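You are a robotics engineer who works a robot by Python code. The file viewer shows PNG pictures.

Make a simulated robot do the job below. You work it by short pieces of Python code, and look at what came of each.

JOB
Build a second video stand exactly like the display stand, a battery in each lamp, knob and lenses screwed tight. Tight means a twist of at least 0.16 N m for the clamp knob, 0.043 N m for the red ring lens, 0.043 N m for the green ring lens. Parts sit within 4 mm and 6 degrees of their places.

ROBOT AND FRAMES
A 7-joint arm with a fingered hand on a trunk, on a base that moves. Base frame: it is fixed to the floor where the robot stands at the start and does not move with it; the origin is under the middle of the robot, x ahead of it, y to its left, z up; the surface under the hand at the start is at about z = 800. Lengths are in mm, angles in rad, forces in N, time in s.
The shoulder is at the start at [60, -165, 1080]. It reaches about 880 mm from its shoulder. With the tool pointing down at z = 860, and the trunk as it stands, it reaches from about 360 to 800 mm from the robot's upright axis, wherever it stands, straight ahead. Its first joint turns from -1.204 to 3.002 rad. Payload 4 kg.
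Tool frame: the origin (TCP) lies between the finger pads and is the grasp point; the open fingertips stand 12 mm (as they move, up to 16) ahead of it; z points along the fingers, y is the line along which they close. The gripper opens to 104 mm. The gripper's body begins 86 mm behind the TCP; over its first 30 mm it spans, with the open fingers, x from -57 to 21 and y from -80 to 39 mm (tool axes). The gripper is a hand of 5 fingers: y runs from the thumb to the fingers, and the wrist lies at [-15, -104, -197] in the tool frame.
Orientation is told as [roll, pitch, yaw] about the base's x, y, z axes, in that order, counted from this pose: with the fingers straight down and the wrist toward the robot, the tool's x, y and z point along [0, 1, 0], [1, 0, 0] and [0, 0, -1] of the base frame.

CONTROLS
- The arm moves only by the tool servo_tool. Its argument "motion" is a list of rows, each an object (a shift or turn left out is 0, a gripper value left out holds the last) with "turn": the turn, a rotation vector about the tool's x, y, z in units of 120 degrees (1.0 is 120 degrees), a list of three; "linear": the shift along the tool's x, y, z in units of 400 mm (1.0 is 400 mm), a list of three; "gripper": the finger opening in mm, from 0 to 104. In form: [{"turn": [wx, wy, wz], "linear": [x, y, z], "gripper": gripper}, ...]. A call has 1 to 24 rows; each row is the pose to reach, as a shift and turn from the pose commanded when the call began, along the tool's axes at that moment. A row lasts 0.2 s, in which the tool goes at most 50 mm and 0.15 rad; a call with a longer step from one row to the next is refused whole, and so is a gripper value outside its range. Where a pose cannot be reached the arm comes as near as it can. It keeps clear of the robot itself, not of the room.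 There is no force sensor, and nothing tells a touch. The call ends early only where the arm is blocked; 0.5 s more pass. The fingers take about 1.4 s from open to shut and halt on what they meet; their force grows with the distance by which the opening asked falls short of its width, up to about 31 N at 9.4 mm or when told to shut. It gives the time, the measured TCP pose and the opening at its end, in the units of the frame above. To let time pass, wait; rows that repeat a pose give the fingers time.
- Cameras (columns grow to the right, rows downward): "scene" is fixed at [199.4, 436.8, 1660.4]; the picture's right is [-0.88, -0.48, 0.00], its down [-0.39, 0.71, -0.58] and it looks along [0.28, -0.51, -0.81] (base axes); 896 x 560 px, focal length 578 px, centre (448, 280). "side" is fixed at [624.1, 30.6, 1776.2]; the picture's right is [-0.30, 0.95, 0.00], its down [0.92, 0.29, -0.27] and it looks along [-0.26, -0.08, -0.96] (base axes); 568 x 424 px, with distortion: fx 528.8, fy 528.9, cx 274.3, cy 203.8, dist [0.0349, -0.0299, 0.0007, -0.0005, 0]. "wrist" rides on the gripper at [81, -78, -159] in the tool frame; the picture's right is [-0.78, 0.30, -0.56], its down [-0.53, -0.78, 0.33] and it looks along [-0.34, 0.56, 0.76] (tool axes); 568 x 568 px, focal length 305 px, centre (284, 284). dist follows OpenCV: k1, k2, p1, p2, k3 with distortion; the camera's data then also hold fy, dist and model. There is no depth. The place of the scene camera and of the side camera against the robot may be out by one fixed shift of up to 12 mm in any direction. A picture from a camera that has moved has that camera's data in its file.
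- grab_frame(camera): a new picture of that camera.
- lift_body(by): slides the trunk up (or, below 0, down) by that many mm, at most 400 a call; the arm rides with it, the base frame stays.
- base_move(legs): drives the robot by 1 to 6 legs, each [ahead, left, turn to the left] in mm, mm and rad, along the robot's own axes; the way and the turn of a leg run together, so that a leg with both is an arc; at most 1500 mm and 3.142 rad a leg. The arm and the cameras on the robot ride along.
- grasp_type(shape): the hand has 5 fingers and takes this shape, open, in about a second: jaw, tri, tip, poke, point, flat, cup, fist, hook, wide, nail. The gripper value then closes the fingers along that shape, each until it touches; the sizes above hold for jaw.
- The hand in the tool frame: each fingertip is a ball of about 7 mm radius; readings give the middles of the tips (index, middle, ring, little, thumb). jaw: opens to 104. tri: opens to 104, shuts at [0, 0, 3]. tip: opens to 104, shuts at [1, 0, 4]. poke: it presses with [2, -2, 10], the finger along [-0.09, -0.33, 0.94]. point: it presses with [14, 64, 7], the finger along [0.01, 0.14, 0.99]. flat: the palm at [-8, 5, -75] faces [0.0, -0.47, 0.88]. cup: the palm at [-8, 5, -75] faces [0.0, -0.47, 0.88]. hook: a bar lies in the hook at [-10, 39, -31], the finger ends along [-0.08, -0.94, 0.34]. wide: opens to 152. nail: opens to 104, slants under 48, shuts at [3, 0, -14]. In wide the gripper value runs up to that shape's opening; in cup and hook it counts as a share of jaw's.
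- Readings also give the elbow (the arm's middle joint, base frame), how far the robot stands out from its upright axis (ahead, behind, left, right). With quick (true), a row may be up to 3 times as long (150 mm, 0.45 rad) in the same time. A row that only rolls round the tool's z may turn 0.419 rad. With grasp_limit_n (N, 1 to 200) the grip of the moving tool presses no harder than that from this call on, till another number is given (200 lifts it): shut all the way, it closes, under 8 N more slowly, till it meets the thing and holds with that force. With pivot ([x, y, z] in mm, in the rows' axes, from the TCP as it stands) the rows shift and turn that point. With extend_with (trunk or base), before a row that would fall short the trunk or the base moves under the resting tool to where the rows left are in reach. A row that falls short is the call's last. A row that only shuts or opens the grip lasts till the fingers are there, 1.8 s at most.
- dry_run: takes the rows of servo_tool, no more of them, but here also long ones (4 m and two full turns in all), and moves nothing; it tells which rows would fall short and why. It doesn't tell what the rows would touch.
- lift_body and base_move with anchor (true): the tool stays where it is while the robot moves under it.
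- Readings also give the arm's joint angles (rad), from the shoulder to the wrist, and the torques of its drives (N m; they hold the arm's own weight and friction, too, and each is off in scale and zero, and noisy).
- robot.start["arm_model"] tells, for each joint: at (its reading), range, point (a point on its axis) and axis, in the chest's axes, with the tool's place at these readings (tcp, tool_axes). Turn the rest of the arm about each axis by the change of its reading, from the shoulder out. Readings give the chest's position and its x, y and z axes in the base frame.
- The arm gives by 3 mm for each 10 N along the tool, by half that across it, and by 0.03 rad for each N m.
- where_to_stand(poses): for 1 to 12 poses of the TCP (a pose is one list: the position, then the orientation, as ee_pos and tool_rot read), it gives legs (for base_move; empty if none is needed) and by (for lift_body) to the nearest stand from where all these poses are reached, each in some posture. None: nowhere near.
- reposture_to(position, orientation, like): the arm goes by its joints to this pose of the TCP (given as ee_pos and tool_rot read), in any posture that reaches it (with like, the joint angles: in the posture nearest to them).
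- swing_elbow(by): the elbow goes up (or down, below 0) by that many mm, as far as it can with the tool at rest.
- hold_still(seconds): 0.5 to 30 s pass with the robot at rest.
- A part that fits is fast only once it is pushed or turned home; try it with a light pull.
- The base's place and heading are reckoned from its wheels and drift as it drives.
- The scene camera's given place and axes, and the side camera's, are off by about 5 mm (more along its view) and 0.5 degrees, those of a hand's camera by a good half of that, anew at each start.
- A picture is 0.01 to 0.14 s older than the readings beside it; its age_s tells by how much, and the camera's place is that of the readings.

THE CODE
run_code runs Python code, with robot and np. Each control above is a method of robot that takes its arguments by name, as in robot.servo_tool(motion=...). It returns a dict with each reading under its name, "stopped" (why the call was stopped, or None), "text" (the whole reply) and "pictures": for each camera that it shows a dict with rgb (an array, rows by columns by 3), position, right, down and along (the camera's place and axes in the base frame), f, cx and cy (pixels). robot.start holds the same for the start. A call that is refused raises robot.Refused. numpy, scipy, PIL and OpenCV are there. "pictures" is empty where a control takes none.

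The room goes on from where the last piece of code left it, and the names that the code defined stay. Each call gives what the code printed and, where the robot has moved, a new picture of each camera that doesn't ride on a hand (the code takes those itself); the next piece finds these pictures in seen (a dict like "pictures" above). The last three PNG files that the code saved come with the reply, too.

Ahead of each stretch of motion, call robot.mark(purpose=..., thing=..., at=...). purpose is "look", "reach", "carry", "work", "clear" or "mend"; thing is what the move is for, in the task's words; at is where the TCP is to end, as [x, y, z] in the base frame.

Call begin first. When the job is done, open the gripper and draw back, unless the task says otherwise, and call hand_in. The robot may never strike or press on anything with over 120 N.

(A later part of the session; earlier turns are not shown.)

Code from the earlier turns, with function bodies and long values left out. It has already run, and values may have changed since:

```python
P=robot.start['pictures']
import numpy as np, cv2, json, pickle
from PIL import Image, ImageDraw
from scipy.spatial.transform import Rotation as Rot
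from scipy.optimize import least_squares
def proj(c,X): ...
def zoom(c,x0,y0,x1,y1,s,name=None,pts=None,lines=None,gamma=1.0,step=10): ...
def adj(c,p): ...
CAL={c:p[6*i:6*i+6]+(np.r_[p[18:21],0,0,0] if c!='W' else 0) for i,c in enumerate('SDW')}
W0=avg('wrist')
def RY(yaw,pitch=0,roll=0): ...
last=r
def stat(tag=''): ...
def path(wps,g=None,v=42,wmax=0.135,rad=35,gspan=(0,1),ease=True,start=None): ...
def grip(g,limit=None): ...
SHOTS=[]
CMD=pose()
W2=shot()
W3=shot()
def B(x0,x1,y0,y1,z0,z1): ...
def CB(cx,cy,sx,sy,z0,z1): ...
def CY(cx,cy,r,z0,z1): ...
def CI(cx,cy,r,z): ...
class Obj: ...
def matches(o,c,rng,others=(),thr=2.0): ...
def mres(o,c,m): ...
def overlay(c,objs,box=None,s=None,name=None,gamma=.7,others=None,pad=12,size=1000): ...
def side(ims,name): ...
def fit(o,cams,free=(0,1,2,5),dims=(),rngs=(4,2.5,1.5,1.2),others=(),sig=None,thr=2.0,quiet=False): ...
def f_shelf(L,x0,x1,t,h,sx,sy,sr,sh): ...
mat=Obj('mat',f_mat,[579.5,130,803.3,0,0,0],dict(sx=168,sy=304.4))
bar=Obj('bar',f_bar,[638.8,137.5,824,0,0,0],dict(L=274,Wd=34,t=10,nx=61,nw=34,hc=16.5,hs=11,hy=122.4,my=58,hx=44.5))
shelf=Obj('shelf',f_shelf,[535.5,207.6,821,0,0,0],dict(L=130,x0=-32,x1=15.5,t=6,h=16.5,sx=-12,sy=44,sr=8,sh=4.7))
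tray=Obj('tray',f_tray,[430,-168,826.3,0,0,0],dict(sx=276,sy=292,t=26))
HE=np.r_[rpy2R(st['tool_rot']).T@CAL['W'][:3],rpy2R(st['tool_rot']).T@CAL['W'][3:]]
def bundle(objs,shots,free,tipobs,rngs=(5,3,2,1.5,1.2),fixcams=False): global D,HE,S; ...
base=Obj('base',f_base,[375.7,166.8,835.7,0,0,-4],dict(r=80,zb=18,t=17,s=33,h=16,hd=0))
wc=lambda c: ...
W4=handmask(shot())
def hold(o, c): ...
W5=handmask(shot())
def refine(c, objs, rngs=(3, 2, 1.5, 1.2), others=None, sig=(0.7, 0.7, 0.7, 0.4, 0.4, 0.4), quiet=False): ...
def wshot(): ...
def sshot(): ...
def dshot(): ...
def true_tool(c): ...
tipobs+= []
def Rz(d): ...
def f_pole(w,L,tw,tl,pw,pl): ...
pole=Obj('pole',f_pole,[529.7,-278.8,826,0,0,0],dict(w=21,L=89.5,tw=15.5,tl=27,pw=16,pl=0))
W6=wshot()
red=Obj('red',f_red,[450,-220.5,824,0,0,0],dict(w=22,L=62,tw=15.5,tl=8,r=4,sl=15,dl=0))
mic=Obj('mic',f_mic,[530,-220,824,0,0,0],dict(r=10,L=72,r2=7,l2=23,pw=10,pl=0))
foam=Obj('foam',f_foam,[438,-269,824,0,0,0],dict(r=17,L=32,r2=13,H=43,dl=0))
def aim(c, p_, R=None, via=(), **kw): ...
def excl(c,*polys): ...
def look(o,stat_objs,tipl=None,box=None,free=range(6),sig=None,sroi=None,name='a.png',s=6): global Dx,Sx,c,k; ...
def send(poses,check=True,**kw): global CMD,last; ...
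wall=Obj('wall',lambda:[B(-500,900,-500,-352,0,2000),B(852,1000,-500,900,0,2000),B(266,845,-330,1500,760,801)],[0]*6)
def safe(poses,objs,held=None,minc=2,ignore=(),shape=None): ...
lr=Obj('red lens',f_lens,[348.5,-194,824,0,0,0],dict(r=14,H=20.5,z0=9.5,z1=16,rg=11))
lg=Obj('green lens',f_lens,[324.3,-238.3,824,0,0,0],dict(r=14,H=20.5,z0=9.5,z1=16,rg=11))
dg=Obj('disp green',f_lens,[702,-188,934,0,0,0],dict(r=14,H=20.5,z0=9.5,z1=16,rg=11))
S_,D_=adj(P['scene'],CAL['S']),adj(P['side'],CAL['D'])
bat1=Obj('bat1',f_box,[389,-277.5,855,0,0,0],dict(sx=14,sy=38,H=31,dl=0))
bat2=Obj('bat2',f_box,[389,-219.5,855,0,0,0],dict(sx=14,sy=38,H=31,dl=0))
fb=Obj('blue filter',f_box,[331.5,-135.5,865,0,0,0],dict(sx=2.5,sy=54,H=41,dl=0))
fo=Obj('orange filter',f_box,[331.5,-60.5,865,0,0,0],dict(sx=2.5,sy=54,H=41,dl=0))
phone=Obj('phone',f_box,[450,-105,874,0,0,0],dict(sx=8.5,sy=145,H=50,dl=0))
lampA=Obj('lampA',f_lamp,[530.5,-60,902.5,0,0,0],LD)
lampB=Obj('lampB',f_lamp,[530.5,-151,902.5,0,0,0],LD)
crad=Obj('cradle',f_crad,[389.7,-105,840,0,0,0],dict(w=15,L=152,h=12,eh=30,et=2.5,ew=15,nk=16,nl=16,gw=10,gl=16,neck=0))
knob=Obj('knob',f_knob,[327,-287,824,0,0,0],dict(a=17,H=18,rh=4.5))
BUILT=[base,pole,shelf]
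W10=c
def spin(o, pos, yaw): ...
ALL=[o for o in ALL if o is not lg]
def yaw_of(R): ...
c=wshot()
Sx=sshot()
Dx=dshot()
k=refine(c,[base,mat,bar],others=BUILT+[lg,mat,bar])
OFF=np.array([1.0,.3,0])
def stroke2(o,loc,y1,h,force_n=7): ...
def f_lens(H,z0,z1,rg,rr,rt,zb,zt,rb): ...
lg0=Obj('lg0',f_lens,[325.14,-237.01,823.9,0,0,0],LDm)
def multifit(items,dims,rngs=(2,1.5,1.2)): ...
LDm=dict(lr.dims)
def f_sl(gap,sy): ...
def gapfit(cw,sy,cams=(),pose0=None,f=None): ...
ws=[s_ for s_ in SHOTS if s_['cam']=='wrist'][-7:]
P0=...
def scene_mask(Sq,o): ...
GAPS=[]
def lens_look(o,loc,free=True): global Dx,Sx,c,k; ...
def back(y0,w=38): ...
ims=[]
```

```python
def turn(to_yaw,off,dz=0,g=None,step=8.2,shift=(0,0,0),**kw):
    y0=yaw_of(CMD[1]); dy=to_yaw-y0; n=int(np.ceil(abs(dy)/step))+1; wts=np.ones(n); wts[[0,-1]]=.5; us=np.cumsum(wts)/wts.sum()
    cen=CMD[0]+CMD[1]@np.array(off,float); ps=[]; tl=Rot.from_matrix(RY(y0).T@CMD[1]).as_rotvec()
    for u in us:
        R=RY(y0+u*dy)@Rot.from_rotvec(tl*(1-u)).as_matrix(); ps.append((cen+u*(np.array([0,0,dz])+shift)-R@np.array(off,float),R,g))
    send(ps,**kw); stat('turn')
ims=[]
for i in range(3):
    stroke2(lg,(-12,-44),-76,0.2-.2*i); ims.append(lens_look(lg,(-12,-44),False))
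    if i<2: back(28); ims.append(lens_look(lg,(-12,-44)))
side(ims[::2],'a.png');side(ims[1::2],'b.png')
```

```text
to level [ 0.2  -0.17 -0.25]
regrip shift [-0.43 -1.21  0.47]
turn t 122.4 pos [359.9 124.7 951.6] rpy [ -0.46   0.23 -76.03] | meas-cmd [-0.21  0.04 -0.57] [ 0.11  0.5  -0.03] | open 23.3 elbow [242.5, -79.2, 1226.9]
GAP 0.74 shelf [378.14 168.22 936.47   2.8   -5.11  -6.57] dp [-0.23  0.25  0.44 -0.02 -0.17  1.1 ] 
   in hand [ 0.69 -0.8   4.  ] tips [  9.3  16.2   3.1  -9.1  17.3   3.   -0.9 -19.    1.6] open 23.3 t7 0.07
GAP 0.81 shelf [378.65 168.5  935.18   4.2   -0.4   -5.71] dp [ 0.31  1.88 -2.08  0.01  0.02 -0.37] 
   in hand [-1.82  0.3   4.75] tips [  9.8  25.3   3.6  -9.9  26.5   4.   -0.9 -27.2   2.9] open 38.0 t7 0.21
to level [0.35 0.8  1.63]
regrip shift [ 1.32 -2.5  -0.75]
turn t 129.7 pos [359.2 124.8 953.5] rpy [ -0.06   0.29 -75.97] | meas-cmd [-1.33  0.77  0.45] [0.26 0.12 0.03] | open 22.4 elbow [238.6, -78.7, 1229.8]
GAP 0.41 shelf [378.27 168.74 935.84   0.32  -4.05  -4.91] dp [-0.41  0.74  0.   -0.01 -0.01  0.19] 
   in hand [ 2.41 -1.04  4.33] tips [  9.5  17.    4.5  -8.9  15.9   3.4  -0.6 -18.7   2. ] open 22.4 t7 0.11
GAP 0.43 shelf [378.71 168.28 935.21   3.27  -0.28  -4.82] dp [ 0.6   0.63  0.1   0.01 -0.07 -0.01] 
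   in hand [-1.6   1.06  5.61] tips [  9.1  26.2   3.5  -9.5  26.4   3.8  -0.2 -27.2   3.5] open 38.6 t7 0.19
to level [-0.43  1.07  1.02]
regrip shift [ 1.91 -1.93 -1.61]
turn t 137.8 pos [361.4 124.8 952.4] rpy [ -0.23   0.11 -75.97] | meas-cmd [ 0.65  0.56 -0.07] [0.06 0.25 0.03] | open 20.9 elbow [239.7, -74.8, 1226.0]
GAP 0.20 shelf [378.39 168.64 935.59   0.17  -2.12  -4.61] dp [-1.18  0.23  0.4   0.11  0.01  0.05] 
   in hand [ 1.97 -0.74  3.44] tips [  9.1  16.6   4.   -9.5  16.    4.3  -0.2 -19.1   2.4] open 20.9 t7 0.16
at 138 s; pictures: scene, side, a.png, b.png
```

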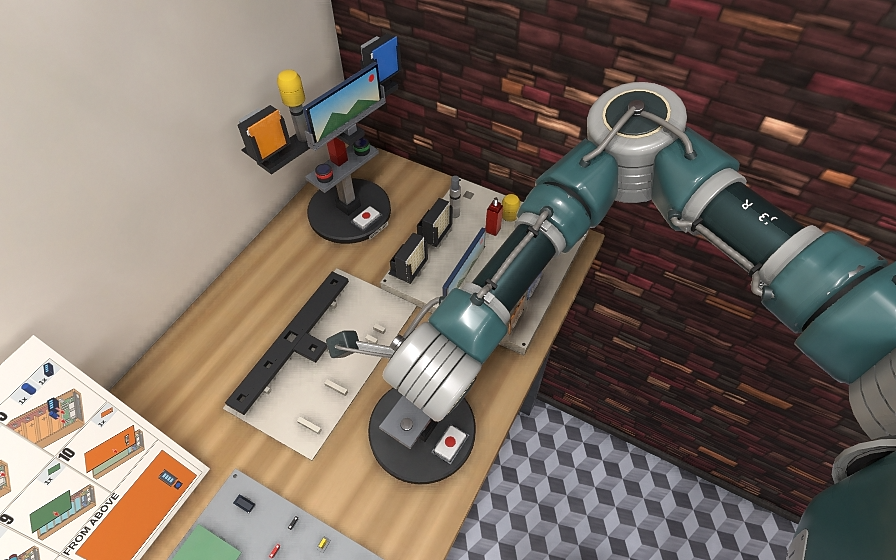

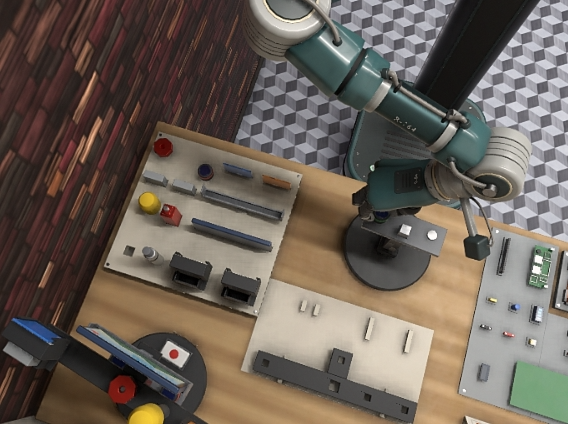

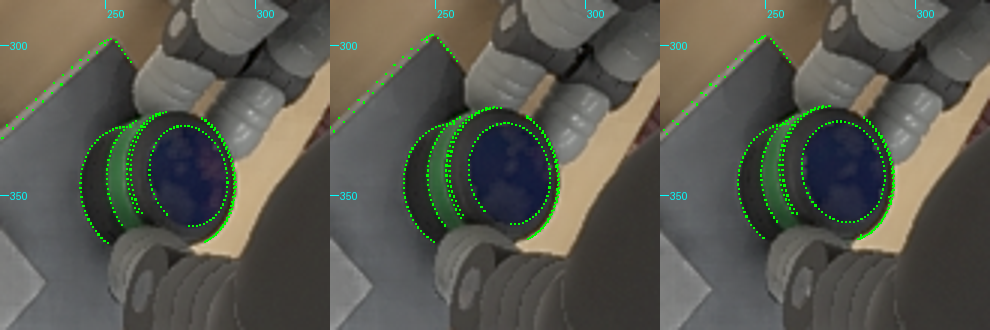

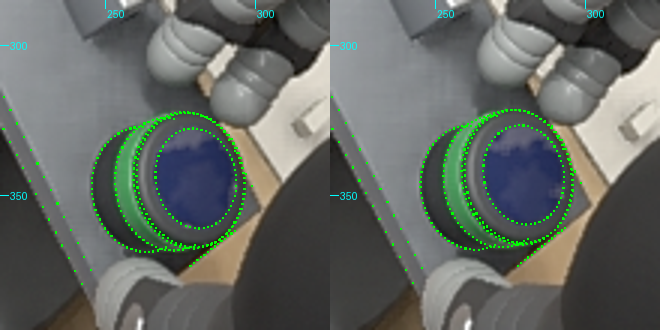

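```python
ims=[]
for i in range(2):
    back(28); lens_look(lg,(-12,-44))
    stroke2(lg,(-12,-44),-76,-.3); ims.append(lens_look(lg,(-12,-44),False))
side(ims,'a.png')
```

```text
GAP 0.25 shelf [378.56 168.43 935.08   2.19  -0.08  -4.19] dp [ 0.83  1.55  0.25  0.   -0.08 -0.05] 
   in hand [-0.7   2.36  4.8 ] tips [  9.1  25.7   3.4  -9.   26.    4.1   0.2 -27.    3.2] open 37.5 t7 0.13
to level [-0.81  0.86  0.35]
regrip shift [ 2.59 -0.53 -0.81]
turn t 146.0 pos [359.7 125.8 950.9] rpy [ -0.17  -0.06 -76.32] | meas-cmd [-1.59  0.15 -1.11] [-0.1   0.15 -0.32] | open 20.6 elbow [243.0, -73.0, 1238.8]
GAP 0.46 shelf [378.31 168.8  934.86  -0.65  -2.3   -5.58] dp [-0.08  0.07  0.59  0.09 -0.01  0.23] 
   in hand [ 1.55 -0.41  2.82] tips [  9.1  17.    3.6  -8.4  17.1   3.7  -0.4 -18.9   2.9] open 20.6 t7 0.11
GAP 0.19 shelf [378.83 167.97 934.97   4.28  -0.19  -5.96] dp [ 1.08  0.08  0.01 -0.01  0.13 -0.1 ] 
   in hand [-2.1  -0.85  5.78] tips [  8.6  26.2   3.2  -8.1  26.7   3.7  -0.3 -26.7   3.4] open 38.3 t7 0.16
to level [0.32 1.22 2.17]
regrip shift [ 0.43 -3.27 -1.79]
turn t 153.6 pos [360.4 124.2 951.1] rpy [ -0.11   0.34 -75.63] | meas-cmd [-0.4  -0.48 -1.3 ] [0.31 0.2  0.37] | open 22.1 elbow [242.6, -79.7, 1226.1]
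GAP 0.24 shelf [378.54 168.54 934.86   0.     0.78  -7.77] dp [-1.15  1.46  0.12  0.07  0.   -0.01] 
   in hand [ 1.96 -0.53  1.53] tips [  8.5  17.3   4.2  -9.   16.    4.2  -1.3 -18.3   2.4] open 22.1 t7 0.29
at 154 s; pictures: scene, side, a.png
```

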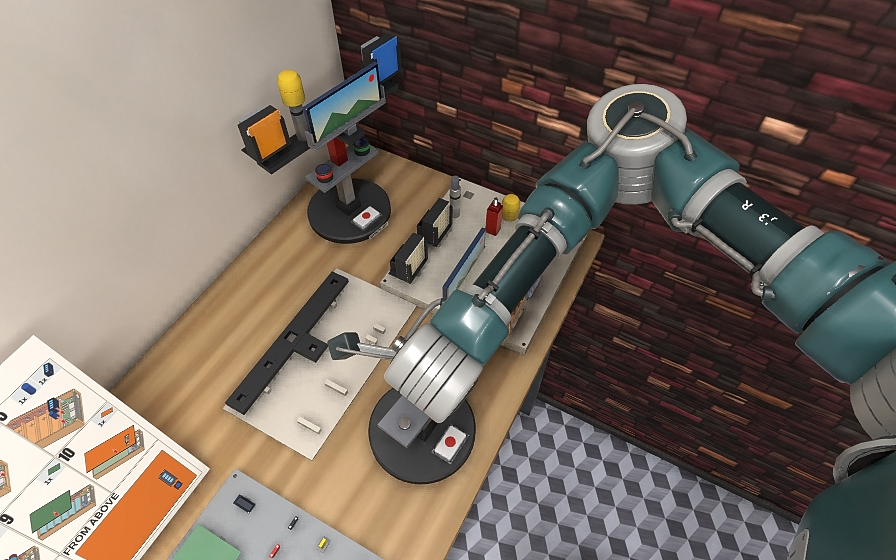

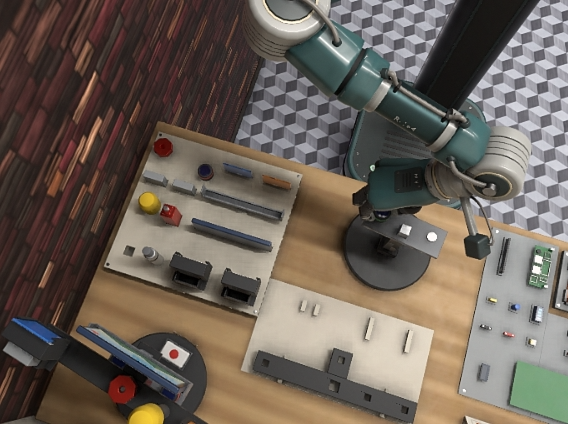

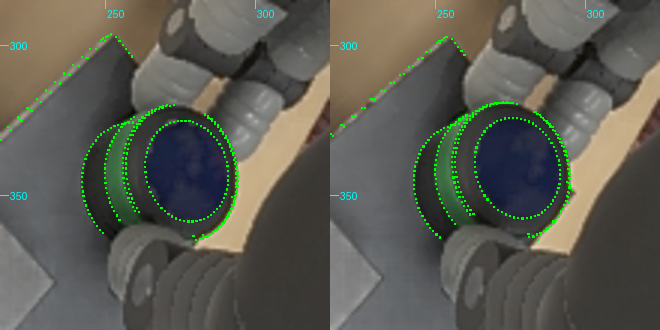

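```python
def base_fit(show=False):
    Sq=sshot(); Dq=dshot(); Sq['cam']='scene'; Dq['cam']='side'
    b=Obj('base',lambda:[CY(0,0,79.76,-33,-22.76),CB(0,0,33.4,33.4,-20,0),CB(-50.1,0,26.5,44,-19,-9),CI(-50.1,0,7.48,-8.4)],base.pose)
    fit(b,[Sq,Dq],free=(0,1,5),rngs=(2.5,1.5,1.2),others=[shelf,pole]); return b
b=base_fit()
back(-30); lens_look(lg,(-12,-44),False)
stroke2(lg,(-12,-44),-76,-.3); im=lens_look(lg,(-12,-44),False); im.resize((990,990),Image.BICUBIC).save('a.png'); print(last['joint torques'])
b=base_fit()
```

```text
base [378.56 168.56 836.57   0.     0.    -4.48] {} sd [0.1  0.12 0.27] [('sc', 260, 0.17), ('si', 130, 0.13)]
GAP 0.06 shelf [378.87 168.4  935.64   3.13  -0.02  -6.23] dp [-0.25  0.24 -0.11 -0.    0.07  0.06] 
   in hand [1.05 1.25 4.11] tips [  9.3  25.7   4.1  -9.4  25.7   3.1   0.3 -26.7   3.3] open 37.9 t7 0.17
to level [0.43 0.49 0.69]
regrip shift [ 0.83 -0.42 -0.11]
turn t 160.2 pos [363.3 126.9 952.5] rpy [  0.17   0.29 -75.97] | meas-cmd [ 1.53  1.39 -0.48] [ 0.32 -0.1   0.03] | open 20.1 elbow [241.0, -75.6, 1229.4]
GAP 0.14 shelf [378.09 168.1  936.29   2.07  -2.86  -9.2 ] dp [-1.05  0.81  0.47  0.21  0.02  0.03] 
   in hand [-3.77 -0.96  5.23] tips [  8.3  12.8   4.2  -8.1  17.6   4.    2.7 -18.5   3.6] open 20.1 t7 0.08
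[13.5, -1.4, 6.58, 0.06, 0.52, -0.97, 0.08]
base [378.55 168.53 836.57   0.     0.    -4.52] {} sd [0.1  0.12 0.26] [('sc', 266, 0.16), ('si', 126, 0.15)]
at 160 s; pictures: scene, side, a.png
```

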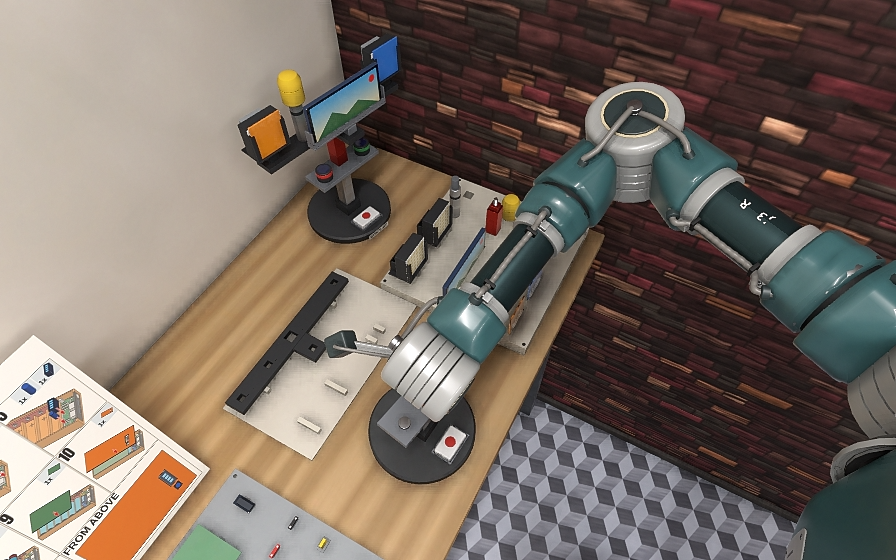

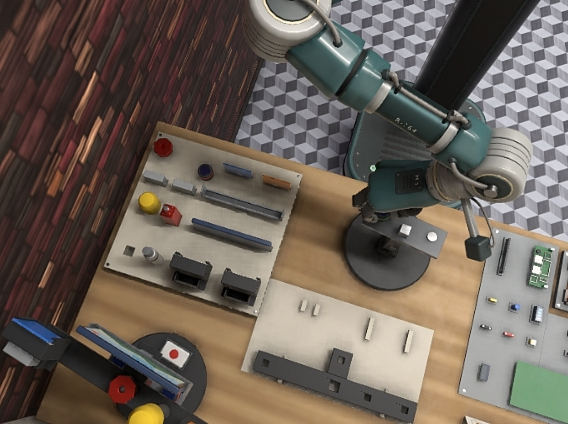

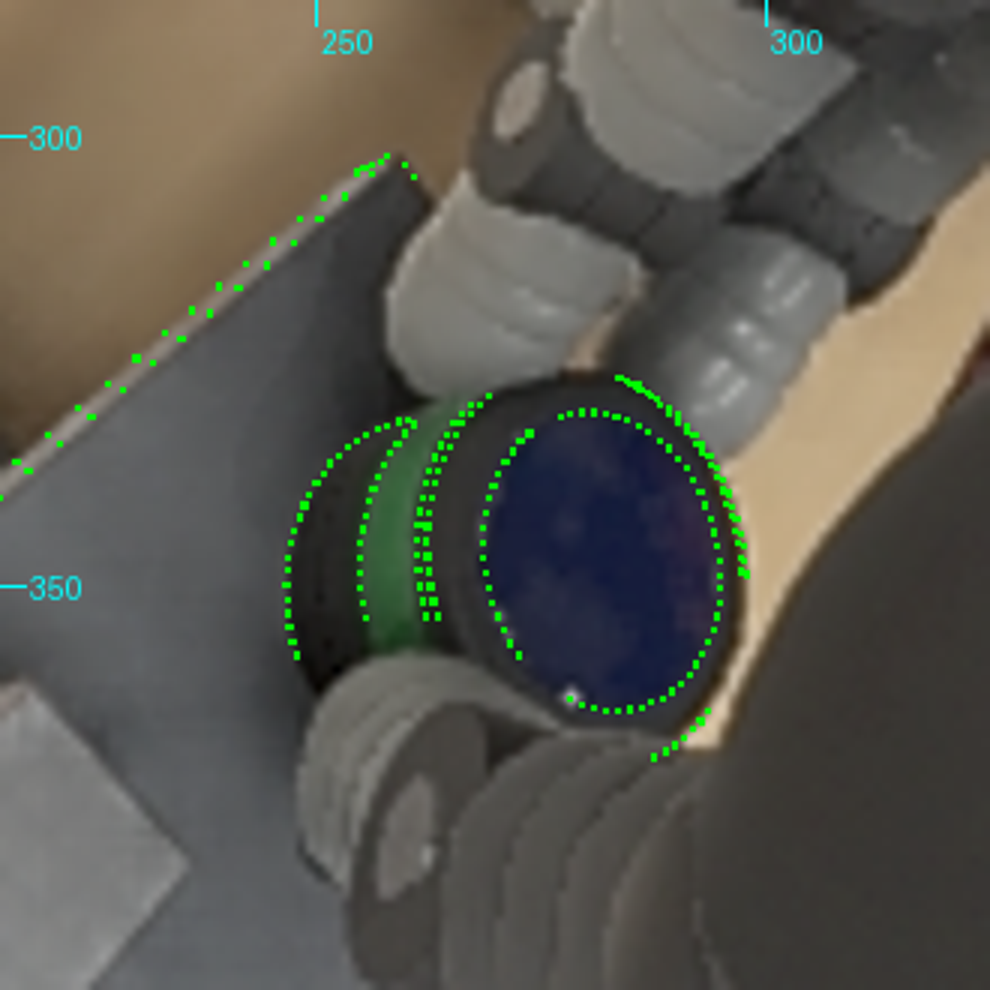

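```python
back(-50); lens_look(lg,(-12,-44),False); TQ0=np.array(last['joint torques'])
tt=true_tool(c); want=lg.w([0,0,13.5])+[0,0,3.3]-tt[1]@OFF; d=want-tt[0]; print(d)
send([(CMD[0]+d,CMD[1],0),(CMD[0]+d,CMD[1],0)],grasp_limit_n=13); im0=lens_look(lg,(-12,-44),False); print(last['joint torques'])
turn(-72,OFF,step=4,shift=(-1,0,.3)); im=lens_look(lg,(-12,-44),False); side([im0,im],'a.png'); print(last['joint torques'])
b=base_fit()
```

```text
GAP 0.59 shelf [379.14 168.66 934.71   1.05  -0.03  -6.88] dp [-0.22  0.54  0.6   0.    0.18  0.04] 
   in hand [-0.21 -0.69  4.77] tips [  9.6  25.9   4.   -8.   26.5   4.    1.2 -26.9   2.9] open 39.4 t7 0.12
[-1.6  -0.01 -1.45]
GAP 0.68 shelf [378.64 168.82 934.41   0.72  -0.99  -7.58] dp [-0.22  1.01 -0.63  0.    0.07  0.05] 
   in hand [0.73 0.04 3.39] tips [  9.2  17.4   3.6  -9.4  17.4   3.4   0.  -18.9   2.1] open 21.9 t7 0.17
[13.58, -2.44, 7.05, -0.38, -0.46, -0.31, 0.17]
turn t 166.5 pos [361.8 127.5 951.7] rpy [ -0.11   0.23 -71.91] | meas-cmd [ 2.71  1.6  -0.12] [0.18 0.18 0.09] | open 21.1 elbow [242.1, -76.3, 1251.3]
GAP 0.66 shelf [378.65 168.8  934.47   1.01  -0.41  -9.77] dp [-0.99  1.35 -0.31  0.01 -0.18  0.45] 
   in hand [-1.75  0.25  3.63] tips [  9.4  14.3   3.9  -9.4  18.    4.2  -2.7 -17.9   1.5] open 21.1 t7 0.19
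[13.16, -1.67, 6.65, 0.39, 0.59, -0.63, 0.19]
base [378.53 168.51 836.57   0.     0.    -4.55] {} sd [0.1  0.11 0.26] [('sc', 264, 0.16), ('si', 125, 0.14)]
at 166 s; pictures: scene, side, a.png
```

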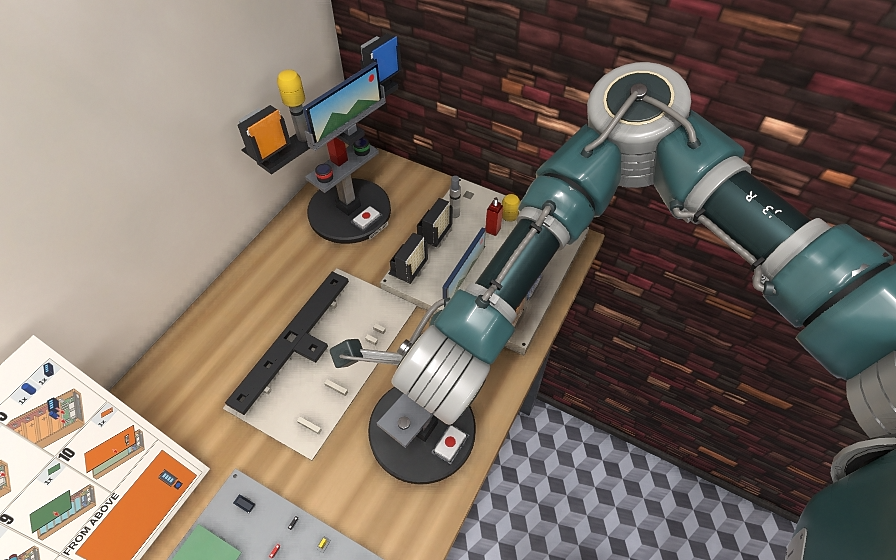

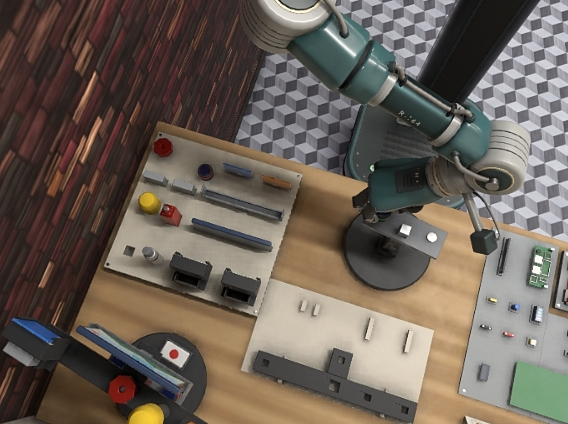

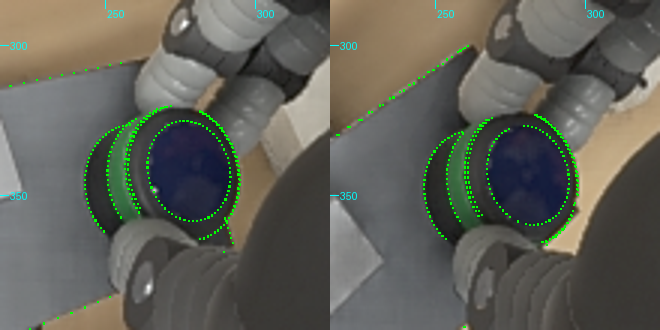

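```python
robot.mark(purpose='clear',thing='green ring lens',at=[362,126,990])
p1=np.array([362.0,126.5,952.0])
send([(p1,CMD[1],None),(p1,CMD[1],40)]); stat()
lg.pose[:]=np.r_[shelf.w([-12,-44,0]),0,0,0]; BUILT=[base,pole,shelf,lg]
Rr=RY(-105); pg=lr.w([0,0,17.5])+Rr@[-1,0,0]
poses=safe(path([(p1+[0,0,45],CMD[1]),([352,-60,975],RY(-95)),(pg+[0,0,75],Rr),(pg+[0,0,22],Rr)]),ALL+BUILT,ignore=['green lens'])
robot.mark(purpose='reach',thing='red ring lens',at=[float(v) for v in pg])
send(poses); stat()
c=wshot(); Sx=sshot(); Dx=dshot(); W11=c; oth=[o for o in ALL if o is not wall]
k=refine(c,[tray,fb,fo,crad,bat2,bat1],others=oth+[tray])
overlay(k,[lr,bat1,bat2,fb,crad,knob,tray],(0,0,568,568),2,'a.png',others=oth)
Sx['cam']='scene';Dx['cam']='side'
g=Obj('sl',f_sl,[378.6,168.5,935,2,0,-7],dict(gap=.3,sy=-44)); fit(g,[Sx,Dx],free=range(6),dims=('gap',),rngs=(4,3,2,1.5,1.2),others=[pole],sig=[1,1,1,3,3,3,3])
side([overlay(Sx,[g],size=700),overlay(Dx,[g],size=600)],'b.png')
```

```text
t 168.3 pos [361.9 127.5 950.4] rpy [ -0.4    0.23 -72.19] | meas-cmd [-0.1  1.  -1.6] [ 0.09  0.45 -0.19] | open 40.5 elbow [245.5, -73.0, 1249.6]
12 rows; clearance {'pole': (10.3, 'th', 0), 'shelf': (13.6, 'th', 0), 'green lens': (5.1, 'th', 0), 'blue filter': (15.1, 'th', 11), 'cradle': (20.4, 'th', 11), 'red lens': (14.4, 'th', 11)}
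 t 171.2 pos [ 345.3 -190.1  861.9] rpy [  -0.29    0.06 -104.79] | meas-cmd [-3.04  3.07 -1.5 ] [0.13 0.26 0.21] | open 40.5 elbow [114.1, -205.8, 1229.7]
dp [-0.71  0.8  -1.3   0.26  0.15 -0.05] [('tray', 35), ('blue filter', 79), ('orange filter', 49), ('cradle', 162), ('bat2', 138), ('bat1', 139)]
sl [378.46 168.56 935.43   0.93  -0.68  -7.51] {'gap': -0.38, 'sy': -44.0} sd [0.08 0.11 0.26 0.3  0.45 0.11 0.42] [('sc', 366, 0.15), ('si', 305, 0.21)]
at 171 s; pictures: scene, side, a.png, b.png
```

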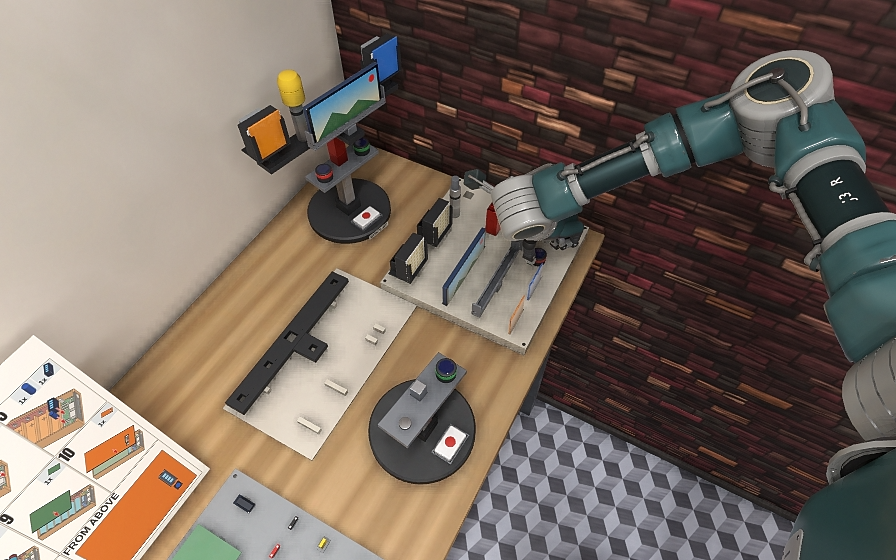

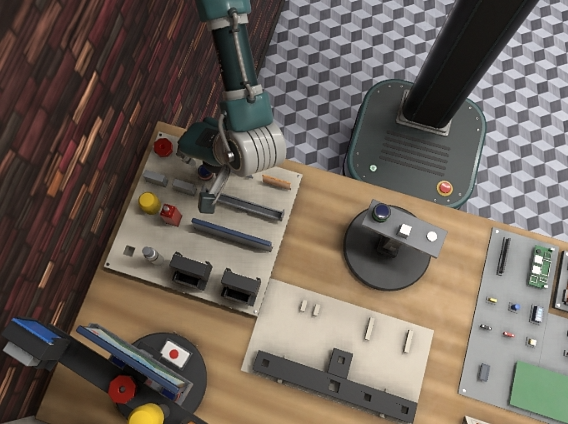

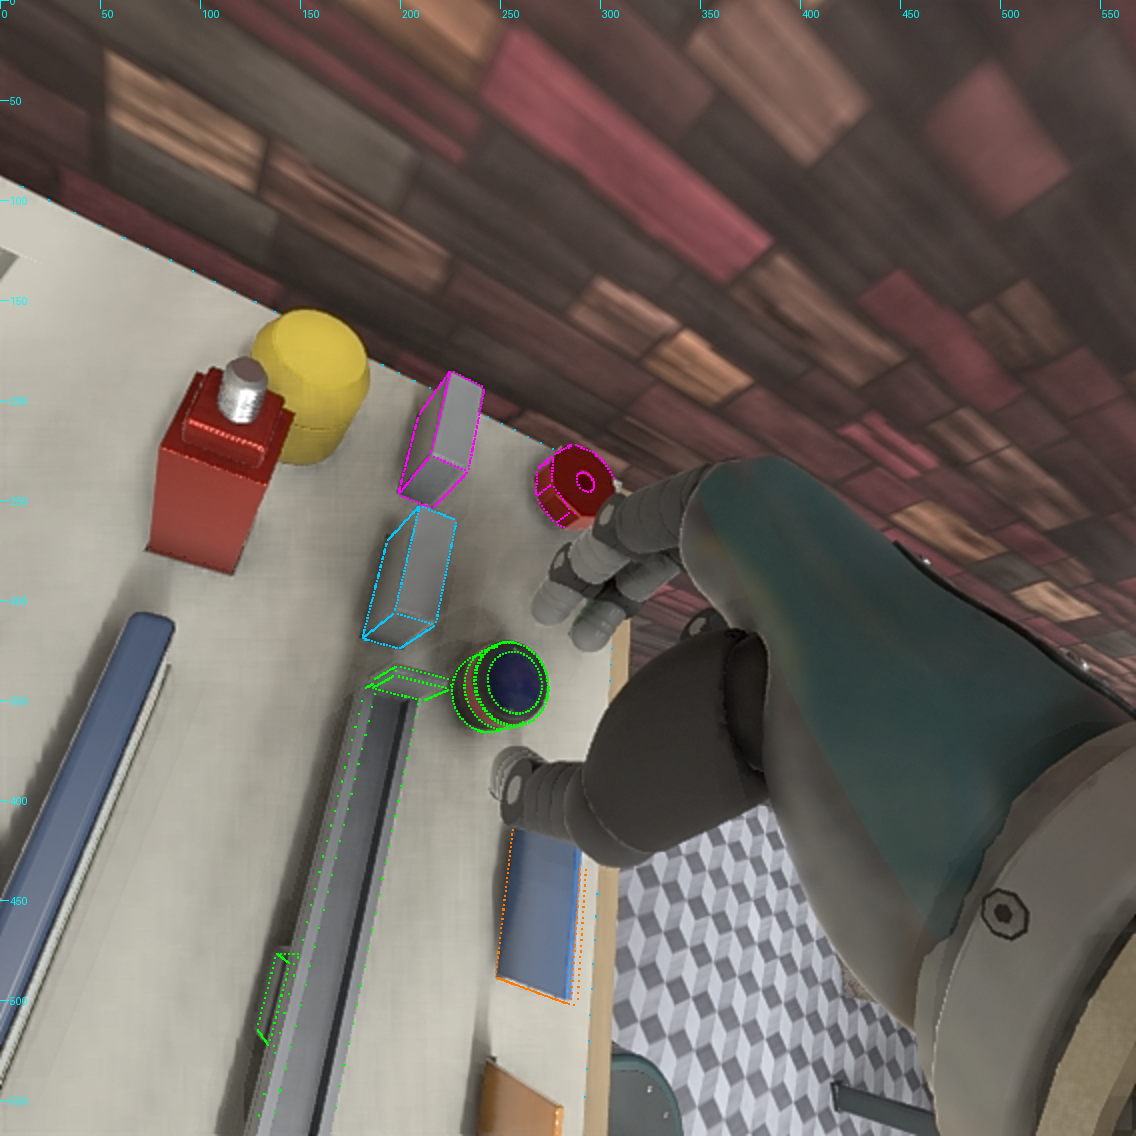

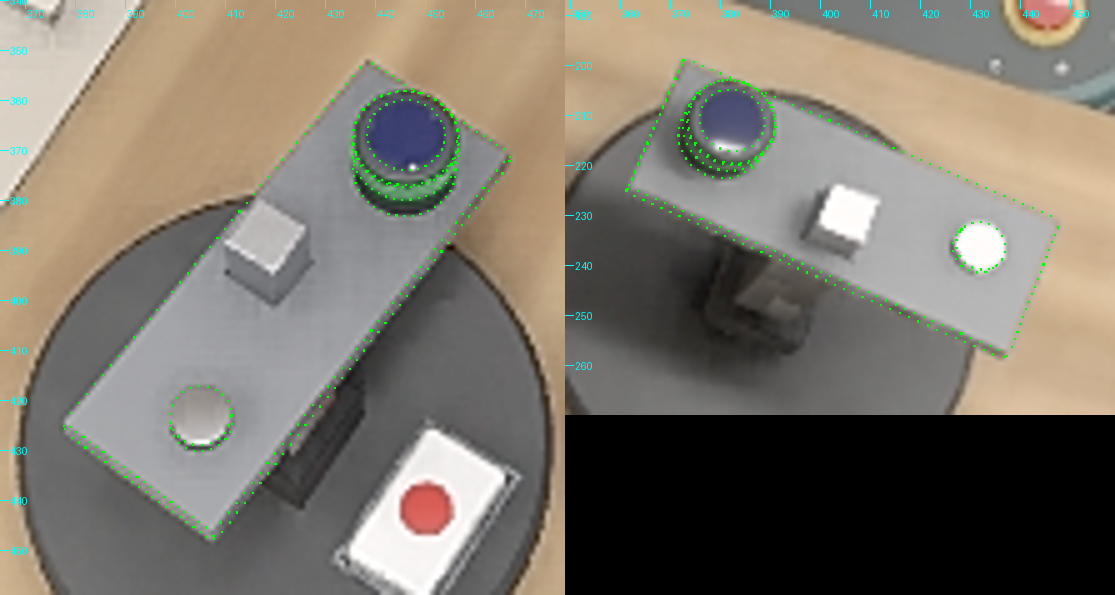

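```python
shelf.pose[:]=[378.5,168.55,934.8,.9,-.5,-7.5]; lg.pose[:]=np.r_[shelf.w([-12,-44,0]),shelf.pose[3:]]
pole0=Obj('pole',f_pole,[529.98,-277.3,824.1,0,0,.8],dict(pole.dims,pl=0))
shelf0=Obj('shelf',f_shelf,[536.96,209.85,822.7,0,0,0],shelf.dims); base0=Obj('base',base.f,[377.67,168.84,836.57,0,0,-4.07],base.dims)
S0=P['scene'];D0=P['side']; S0['cam']='scene'; D0['cam']='side'
knob.pose[5]=22.5+2; 
OB=[mat,bar,shelf0,base0,tray,pole0,red,mic,foam,bat1,bat2,crad,knob,lr,phone]
FREE=dict(mat=[0,1,2,5,'sx','sy'],bar=[0,1,2,5]+list(bar.dims),shelf=[0,1,2,5,'L','x0','x1','h','sx','sy','sr','sh'],base=[0,1,2,5,'r','zb','t','s','h','zc'],tray=[0,1,2,5,'sx','sy','t'],pole=[0,1,5,'w','L','tw','tl'],red=[0,1,5,'w','L','tw','tl','r','sl'],mic=[0,1,'r','L','r2','l2'],foam=[0,1,'r','L','r2','H'],bat1=[0,1,2,'sx','sy'],bat2=[0,1,2,'sx','sy'],cradle=[0,1,2,5,'w','L','h','eh','ew','nk'],knob=[0,1,2,5,'a','H','rh'],phone=[0,1,2,'sx','sy'])
FREE['red lens']=[0,1]
red.dims.update(tw=15.5,tl=8.5,sl=15)
W10['see']=['tray','red','mic','foam','bat2','cradle','red lens','phone']; W11['see']=['tray','red','foam','bat1','bat2','cradle','red lens','phone','knob']
W10['sig']=W11['sig']=[.45,.45,.45,.3,.3,.3]
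HE_old=HE.copy()
bundle(OB,[W0,W2,W3,W4,W5,W6,W10,W11],FREE,tipobs,rngs=(3,2,1.5,1.2))
k=wc(W11)
overlay(k,[red,foam,bat1,bat2,knob,lr],(60,140,320,380),4,'a.png',others=oth)
```

```text
shot None [ 1.15  0.62 -0.11  0.02  0.02  0.11]
shot 0 [-0.56 -0.16 -0.03 -0.02  0.07 -0.05]
shot 1 [-0.09 -0.51 -0.04 -0.01  0.02  0.01]
shot 2 [ 0.39  0.48  0.27 -0.   -0.01 -0.01]
shot 3 [ 0.47  0.24  0.53  0.04 -0.1   0.02]
shot 9 [ 0.43 -0.58  0.22 -0.02 -0.02  0.01]
shot 61 [-0.36  0.63 -0.28  0.05  0.03  0.02]
shot 135 [-0.17  0.55 -0.42 -0.01  0.03  0.01]
HE [-1.4   2.03 -1.08 -0.27  0.23 -0.12] S [ -5.36  -5.59 -18.51   0.11   0.18  -0.18] D [-3.27  1.35 -5.38 -0.27 -0.09  0.09] med 0.14575897483846292
mat [579.9  132.   804.43   0.     0.     0.01] {'sx': 165.71, 'sy': 304.8}
bar [639.92 139.45 824.62   0.     0.     0.08] {'L': 279.37, 'Wd': 33.65, 't': 9.7, 'nx': 59.7, 'nw': 33.84, 'hc': 16.31, 'hs': 10.45, 'hy': 121.93, 'my': 57.97, 'hx': 43.95}
shelf [536.96 209.42 822.52   0.     0.     0.07] {'L': 129.8, 'x0': -32.01, 'x1': 16.13, 't': 7.0, 'h': 16.68, 'sx': -12.03, 'sy': 44.04, 'sr': 7.79, 'sh': 4.32}
base [377.69 168.27 836.27   0.     0.    -4.02] {'r': 79.81, 'zb': 22.78, 't': 10.28, 's': 33.42, 'h': 16.97, 'zc': 20.01}
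tray [ 432.79 -165.85  824.03    0.      0.     -0.  ] {'sx': 275.05, 'sy': 290.38, 't': 22.45}
pole [ 530.55 -278.36  824.1     0.      0.      1.04] {'w': 21.3, 'L': 90.47, 'tw': 15.5, 'tl': 26.84, 'pw': 15.6, 'pl': 0.0}
red [ 450.3  -220.81  824.      0.      0.     -0.1 ] {'w': 21.69, 'L': 60.55, 'tw': 15.62, 'tl': 8.23, 'r': 3.91, 'sl': 13.3, 'dl': 0.0}
mic [ 530.32 -220.81  824.      0.      0.      0.  ] {'r': 9.85, 'L': 71.55, 'r2': 6.93, 'l2': 22.37, 'pw': 10.0, 'pl': 0.0}
foam [ 438.81 -269.13  824.      0.      0.      0.  ] {'r': 16.84, 'L': 34.51, 'r2': 13.06, 'H': 42.27, 'dl': 0.0}
bat1 [ 390.3  -277.42  854.17    0.      0.      0.  ] {'sx': 13.06, 'sy': 37.93, 'H': 31.0, 'dl': 0.0}
bat2 [ 390.02 -220.62  853.49    0.      0.      0.  ] {'sx': 12.71, 'sy': 37.0, 'H': 31.0, 'dl': 0.0}
cradle [ 389.93 -105.51  839.65    0.      0.      0.03] {'w': 12.76, 'L': 153.24, 'h': 12.23, 'eh': 30.68, 'et': 2.5, 'ew': 15.45, 'nk': 17.18, 'nl': 16.0, 'gw': 10.0, 'gl': 16.0, 'neck': 0.0}
knob [ 327.83 -286.71  829.55    0.      0.     21.4 ] {'a': 16.35, 'H': 12.48, 'rh': 3.62}
red lens [ 349.63 -194.38  823.9     0.      0.      0.  ] {'H': 20.49, 'z0': 11.0, 'z1': 18.27, 'rg': 10.27, 'rr': 14.1, 'rt': 13.85, 'zb': 0.54, 'zt': 19.04, 'rb': 13.81}
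phone [ 449.83 -106.2   873.93    0.      0.      0.  ] {'sx': 7.59, 'sy': 143.72, 'H': 50.0, 'dl': 0.0}
at 171 s; pictures: a.png
```

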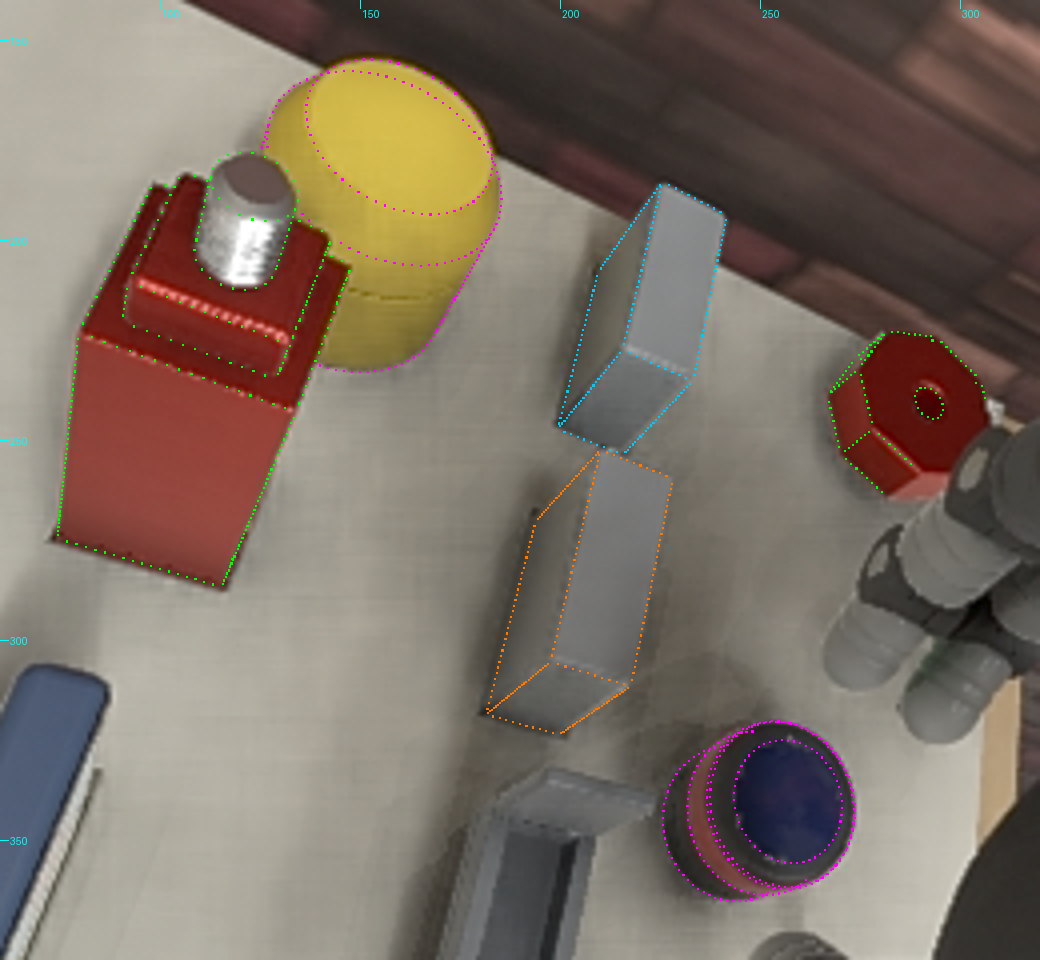

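```python
sh_=base0.pose[:3]-[377.67,168.84,836.57]
for o in (base,pole,shelf,lg): o.pose[:3]+=sh_
SOCK=base.pose[:3].copy(); base.pose[5]=-4.5
for o in (fb,fo,lampA,lampB): o.pose[:2]+=[.3,-.9]
pg=lr.w([0,0,17.5])+Rr@[-1.2,0,0]
aim(c,pg-[0,0,.3],Rr,v=10)
grip(0,limit=10)
c=wshot(); k=refine(c,[red,foam,tray,crad,bat2,bat1],others=oth+[tray])
fit(lr,[k],free=(0,1),rngs=(3,2,1.5,1.2),sig=[2,2]); hold(lr,c)
stud=shelf.w([-12,44,0]); pt,Rt=spin(lr,stud,70); print(pt)
p_=CMD[0].copy(); ALL=[o for o in ALL if o is not lr]
poses=safe(path([(p_+[0,0,60],CMD[1]),(p_+[0,40,130],RY(-85)),(pt+[0,-50,60],RY(45)),(pt+[0,0,45],Rt),(pt+[0,0,8],Rt)]),ALL+BUILT,held=lr)
robot.mark(purpose='carry',thing='red ring lens',at=[float(v) for v in pt])
send(poses); stat()
look(lr,[base,pole,shelf,mat,bar,lg],[0,0,0],(170,220,350,420),s=5,free=range(3)); print(stud)
overlay(Sx,[lr,shelf,pole],(360,370,460,460),10,'b.png')
```

```text
t 172.4 pos [ 351.2 -196.9  841. ] rpy [   0.06    0.11 -105.37] | meas-cmd [-0.36 -0.02 -2.35] [ 0.24  0.21 -0.17] | open 40.5 elbow [116.4, -202.6, 1215.1]
grip t 173.7 pos [ 351.4 -196.8  841. ] rpy [   0.06    0.11 -105.37] | meas-cmd [-0.16  0.08 -2.35] [ 0.24  0.21 -0.17] | open 21.3 elbow [116.4, -202.6, 1215.1]
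   tips [[8.9, 16.1, 3.4], [-9.2, 17.5, 4.8], [-25.2, -6.8, -57.3], [-36.2, -7.9, -63.4], [0.0, -20.0, 2.9]]
dp [-1.45  1.15  0.67 -0.14  1.03 -0.43] [('red', 156), ('foam', 134), ('tray', 15), ('cradle', 147), ('bat2', 157), ('bat1', 146)]
red lens [ 349.59 -194.51  823.9     0.      0.      0.  ] {'H': 20.49, 'z0': 11.0, 'z1': 18.27, 'rg': 10.27, 'rr': 14.1, 'rt': 13.85, 'zb': 0.54, 'zt': 19.04, 'rb': 13.81} sd [0.08 0.09] [('wr', 210, 0.27)]
in hand red lens [-0.42 -0.99 17.57] [  0.03  -0.89 105.79]
[372.04 214.24 952.66]
26 rows; clearance {'bat2': (19.4, 'held', 0), 'blue filter': (17.1, 'thip', 0), 'cradle': (15.2, 'thip', 0), 'pole': (12.0, 'thip', 25), 'shelf': (7.4, 'held', 25)}
 t 180.0 pos [373.3 216.1 962.1] rpy [-0.52 -0.57 69.9 ] | meas-cmd [1.26 1.86 1.44] [ 0.4   0.21 -0.1 ] | open 20.3 elbow [189.6, -143.5, 1263.9]
dp [ 0.86  0.99 -0.94 -0.07  0.1   0.14] [('base', 167), ('pole', 79), ('shelf', 201), ('mat', 21), ('bar', 173), ('green lens', 287)]
red lens [372.86 216.34 944.71  -0.32  -0.29 175.9 ] {'H': 20.49, 'z0': 11.0, 'z1': 18.27, 'rg': 10.27, 'rr': 14.1, 'rt': 13.85, 'zb': 0.54, 'zt': 19.04, 'rb': 13.81} sd [0.35 0.18 0.54] [('wr', 220, 0.27)]
tool [373.54 217.23 961.28] cmd [372.04 214.24 960.66] torq [14.26, -1.81, 7.91, -0.76, 0.05, 0.79, 0.19]
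tip [372.86 216.34 944.71]
[372.36 213.16 935.09]
at 180 s; pictures: scene, side, a.png, b.png
```

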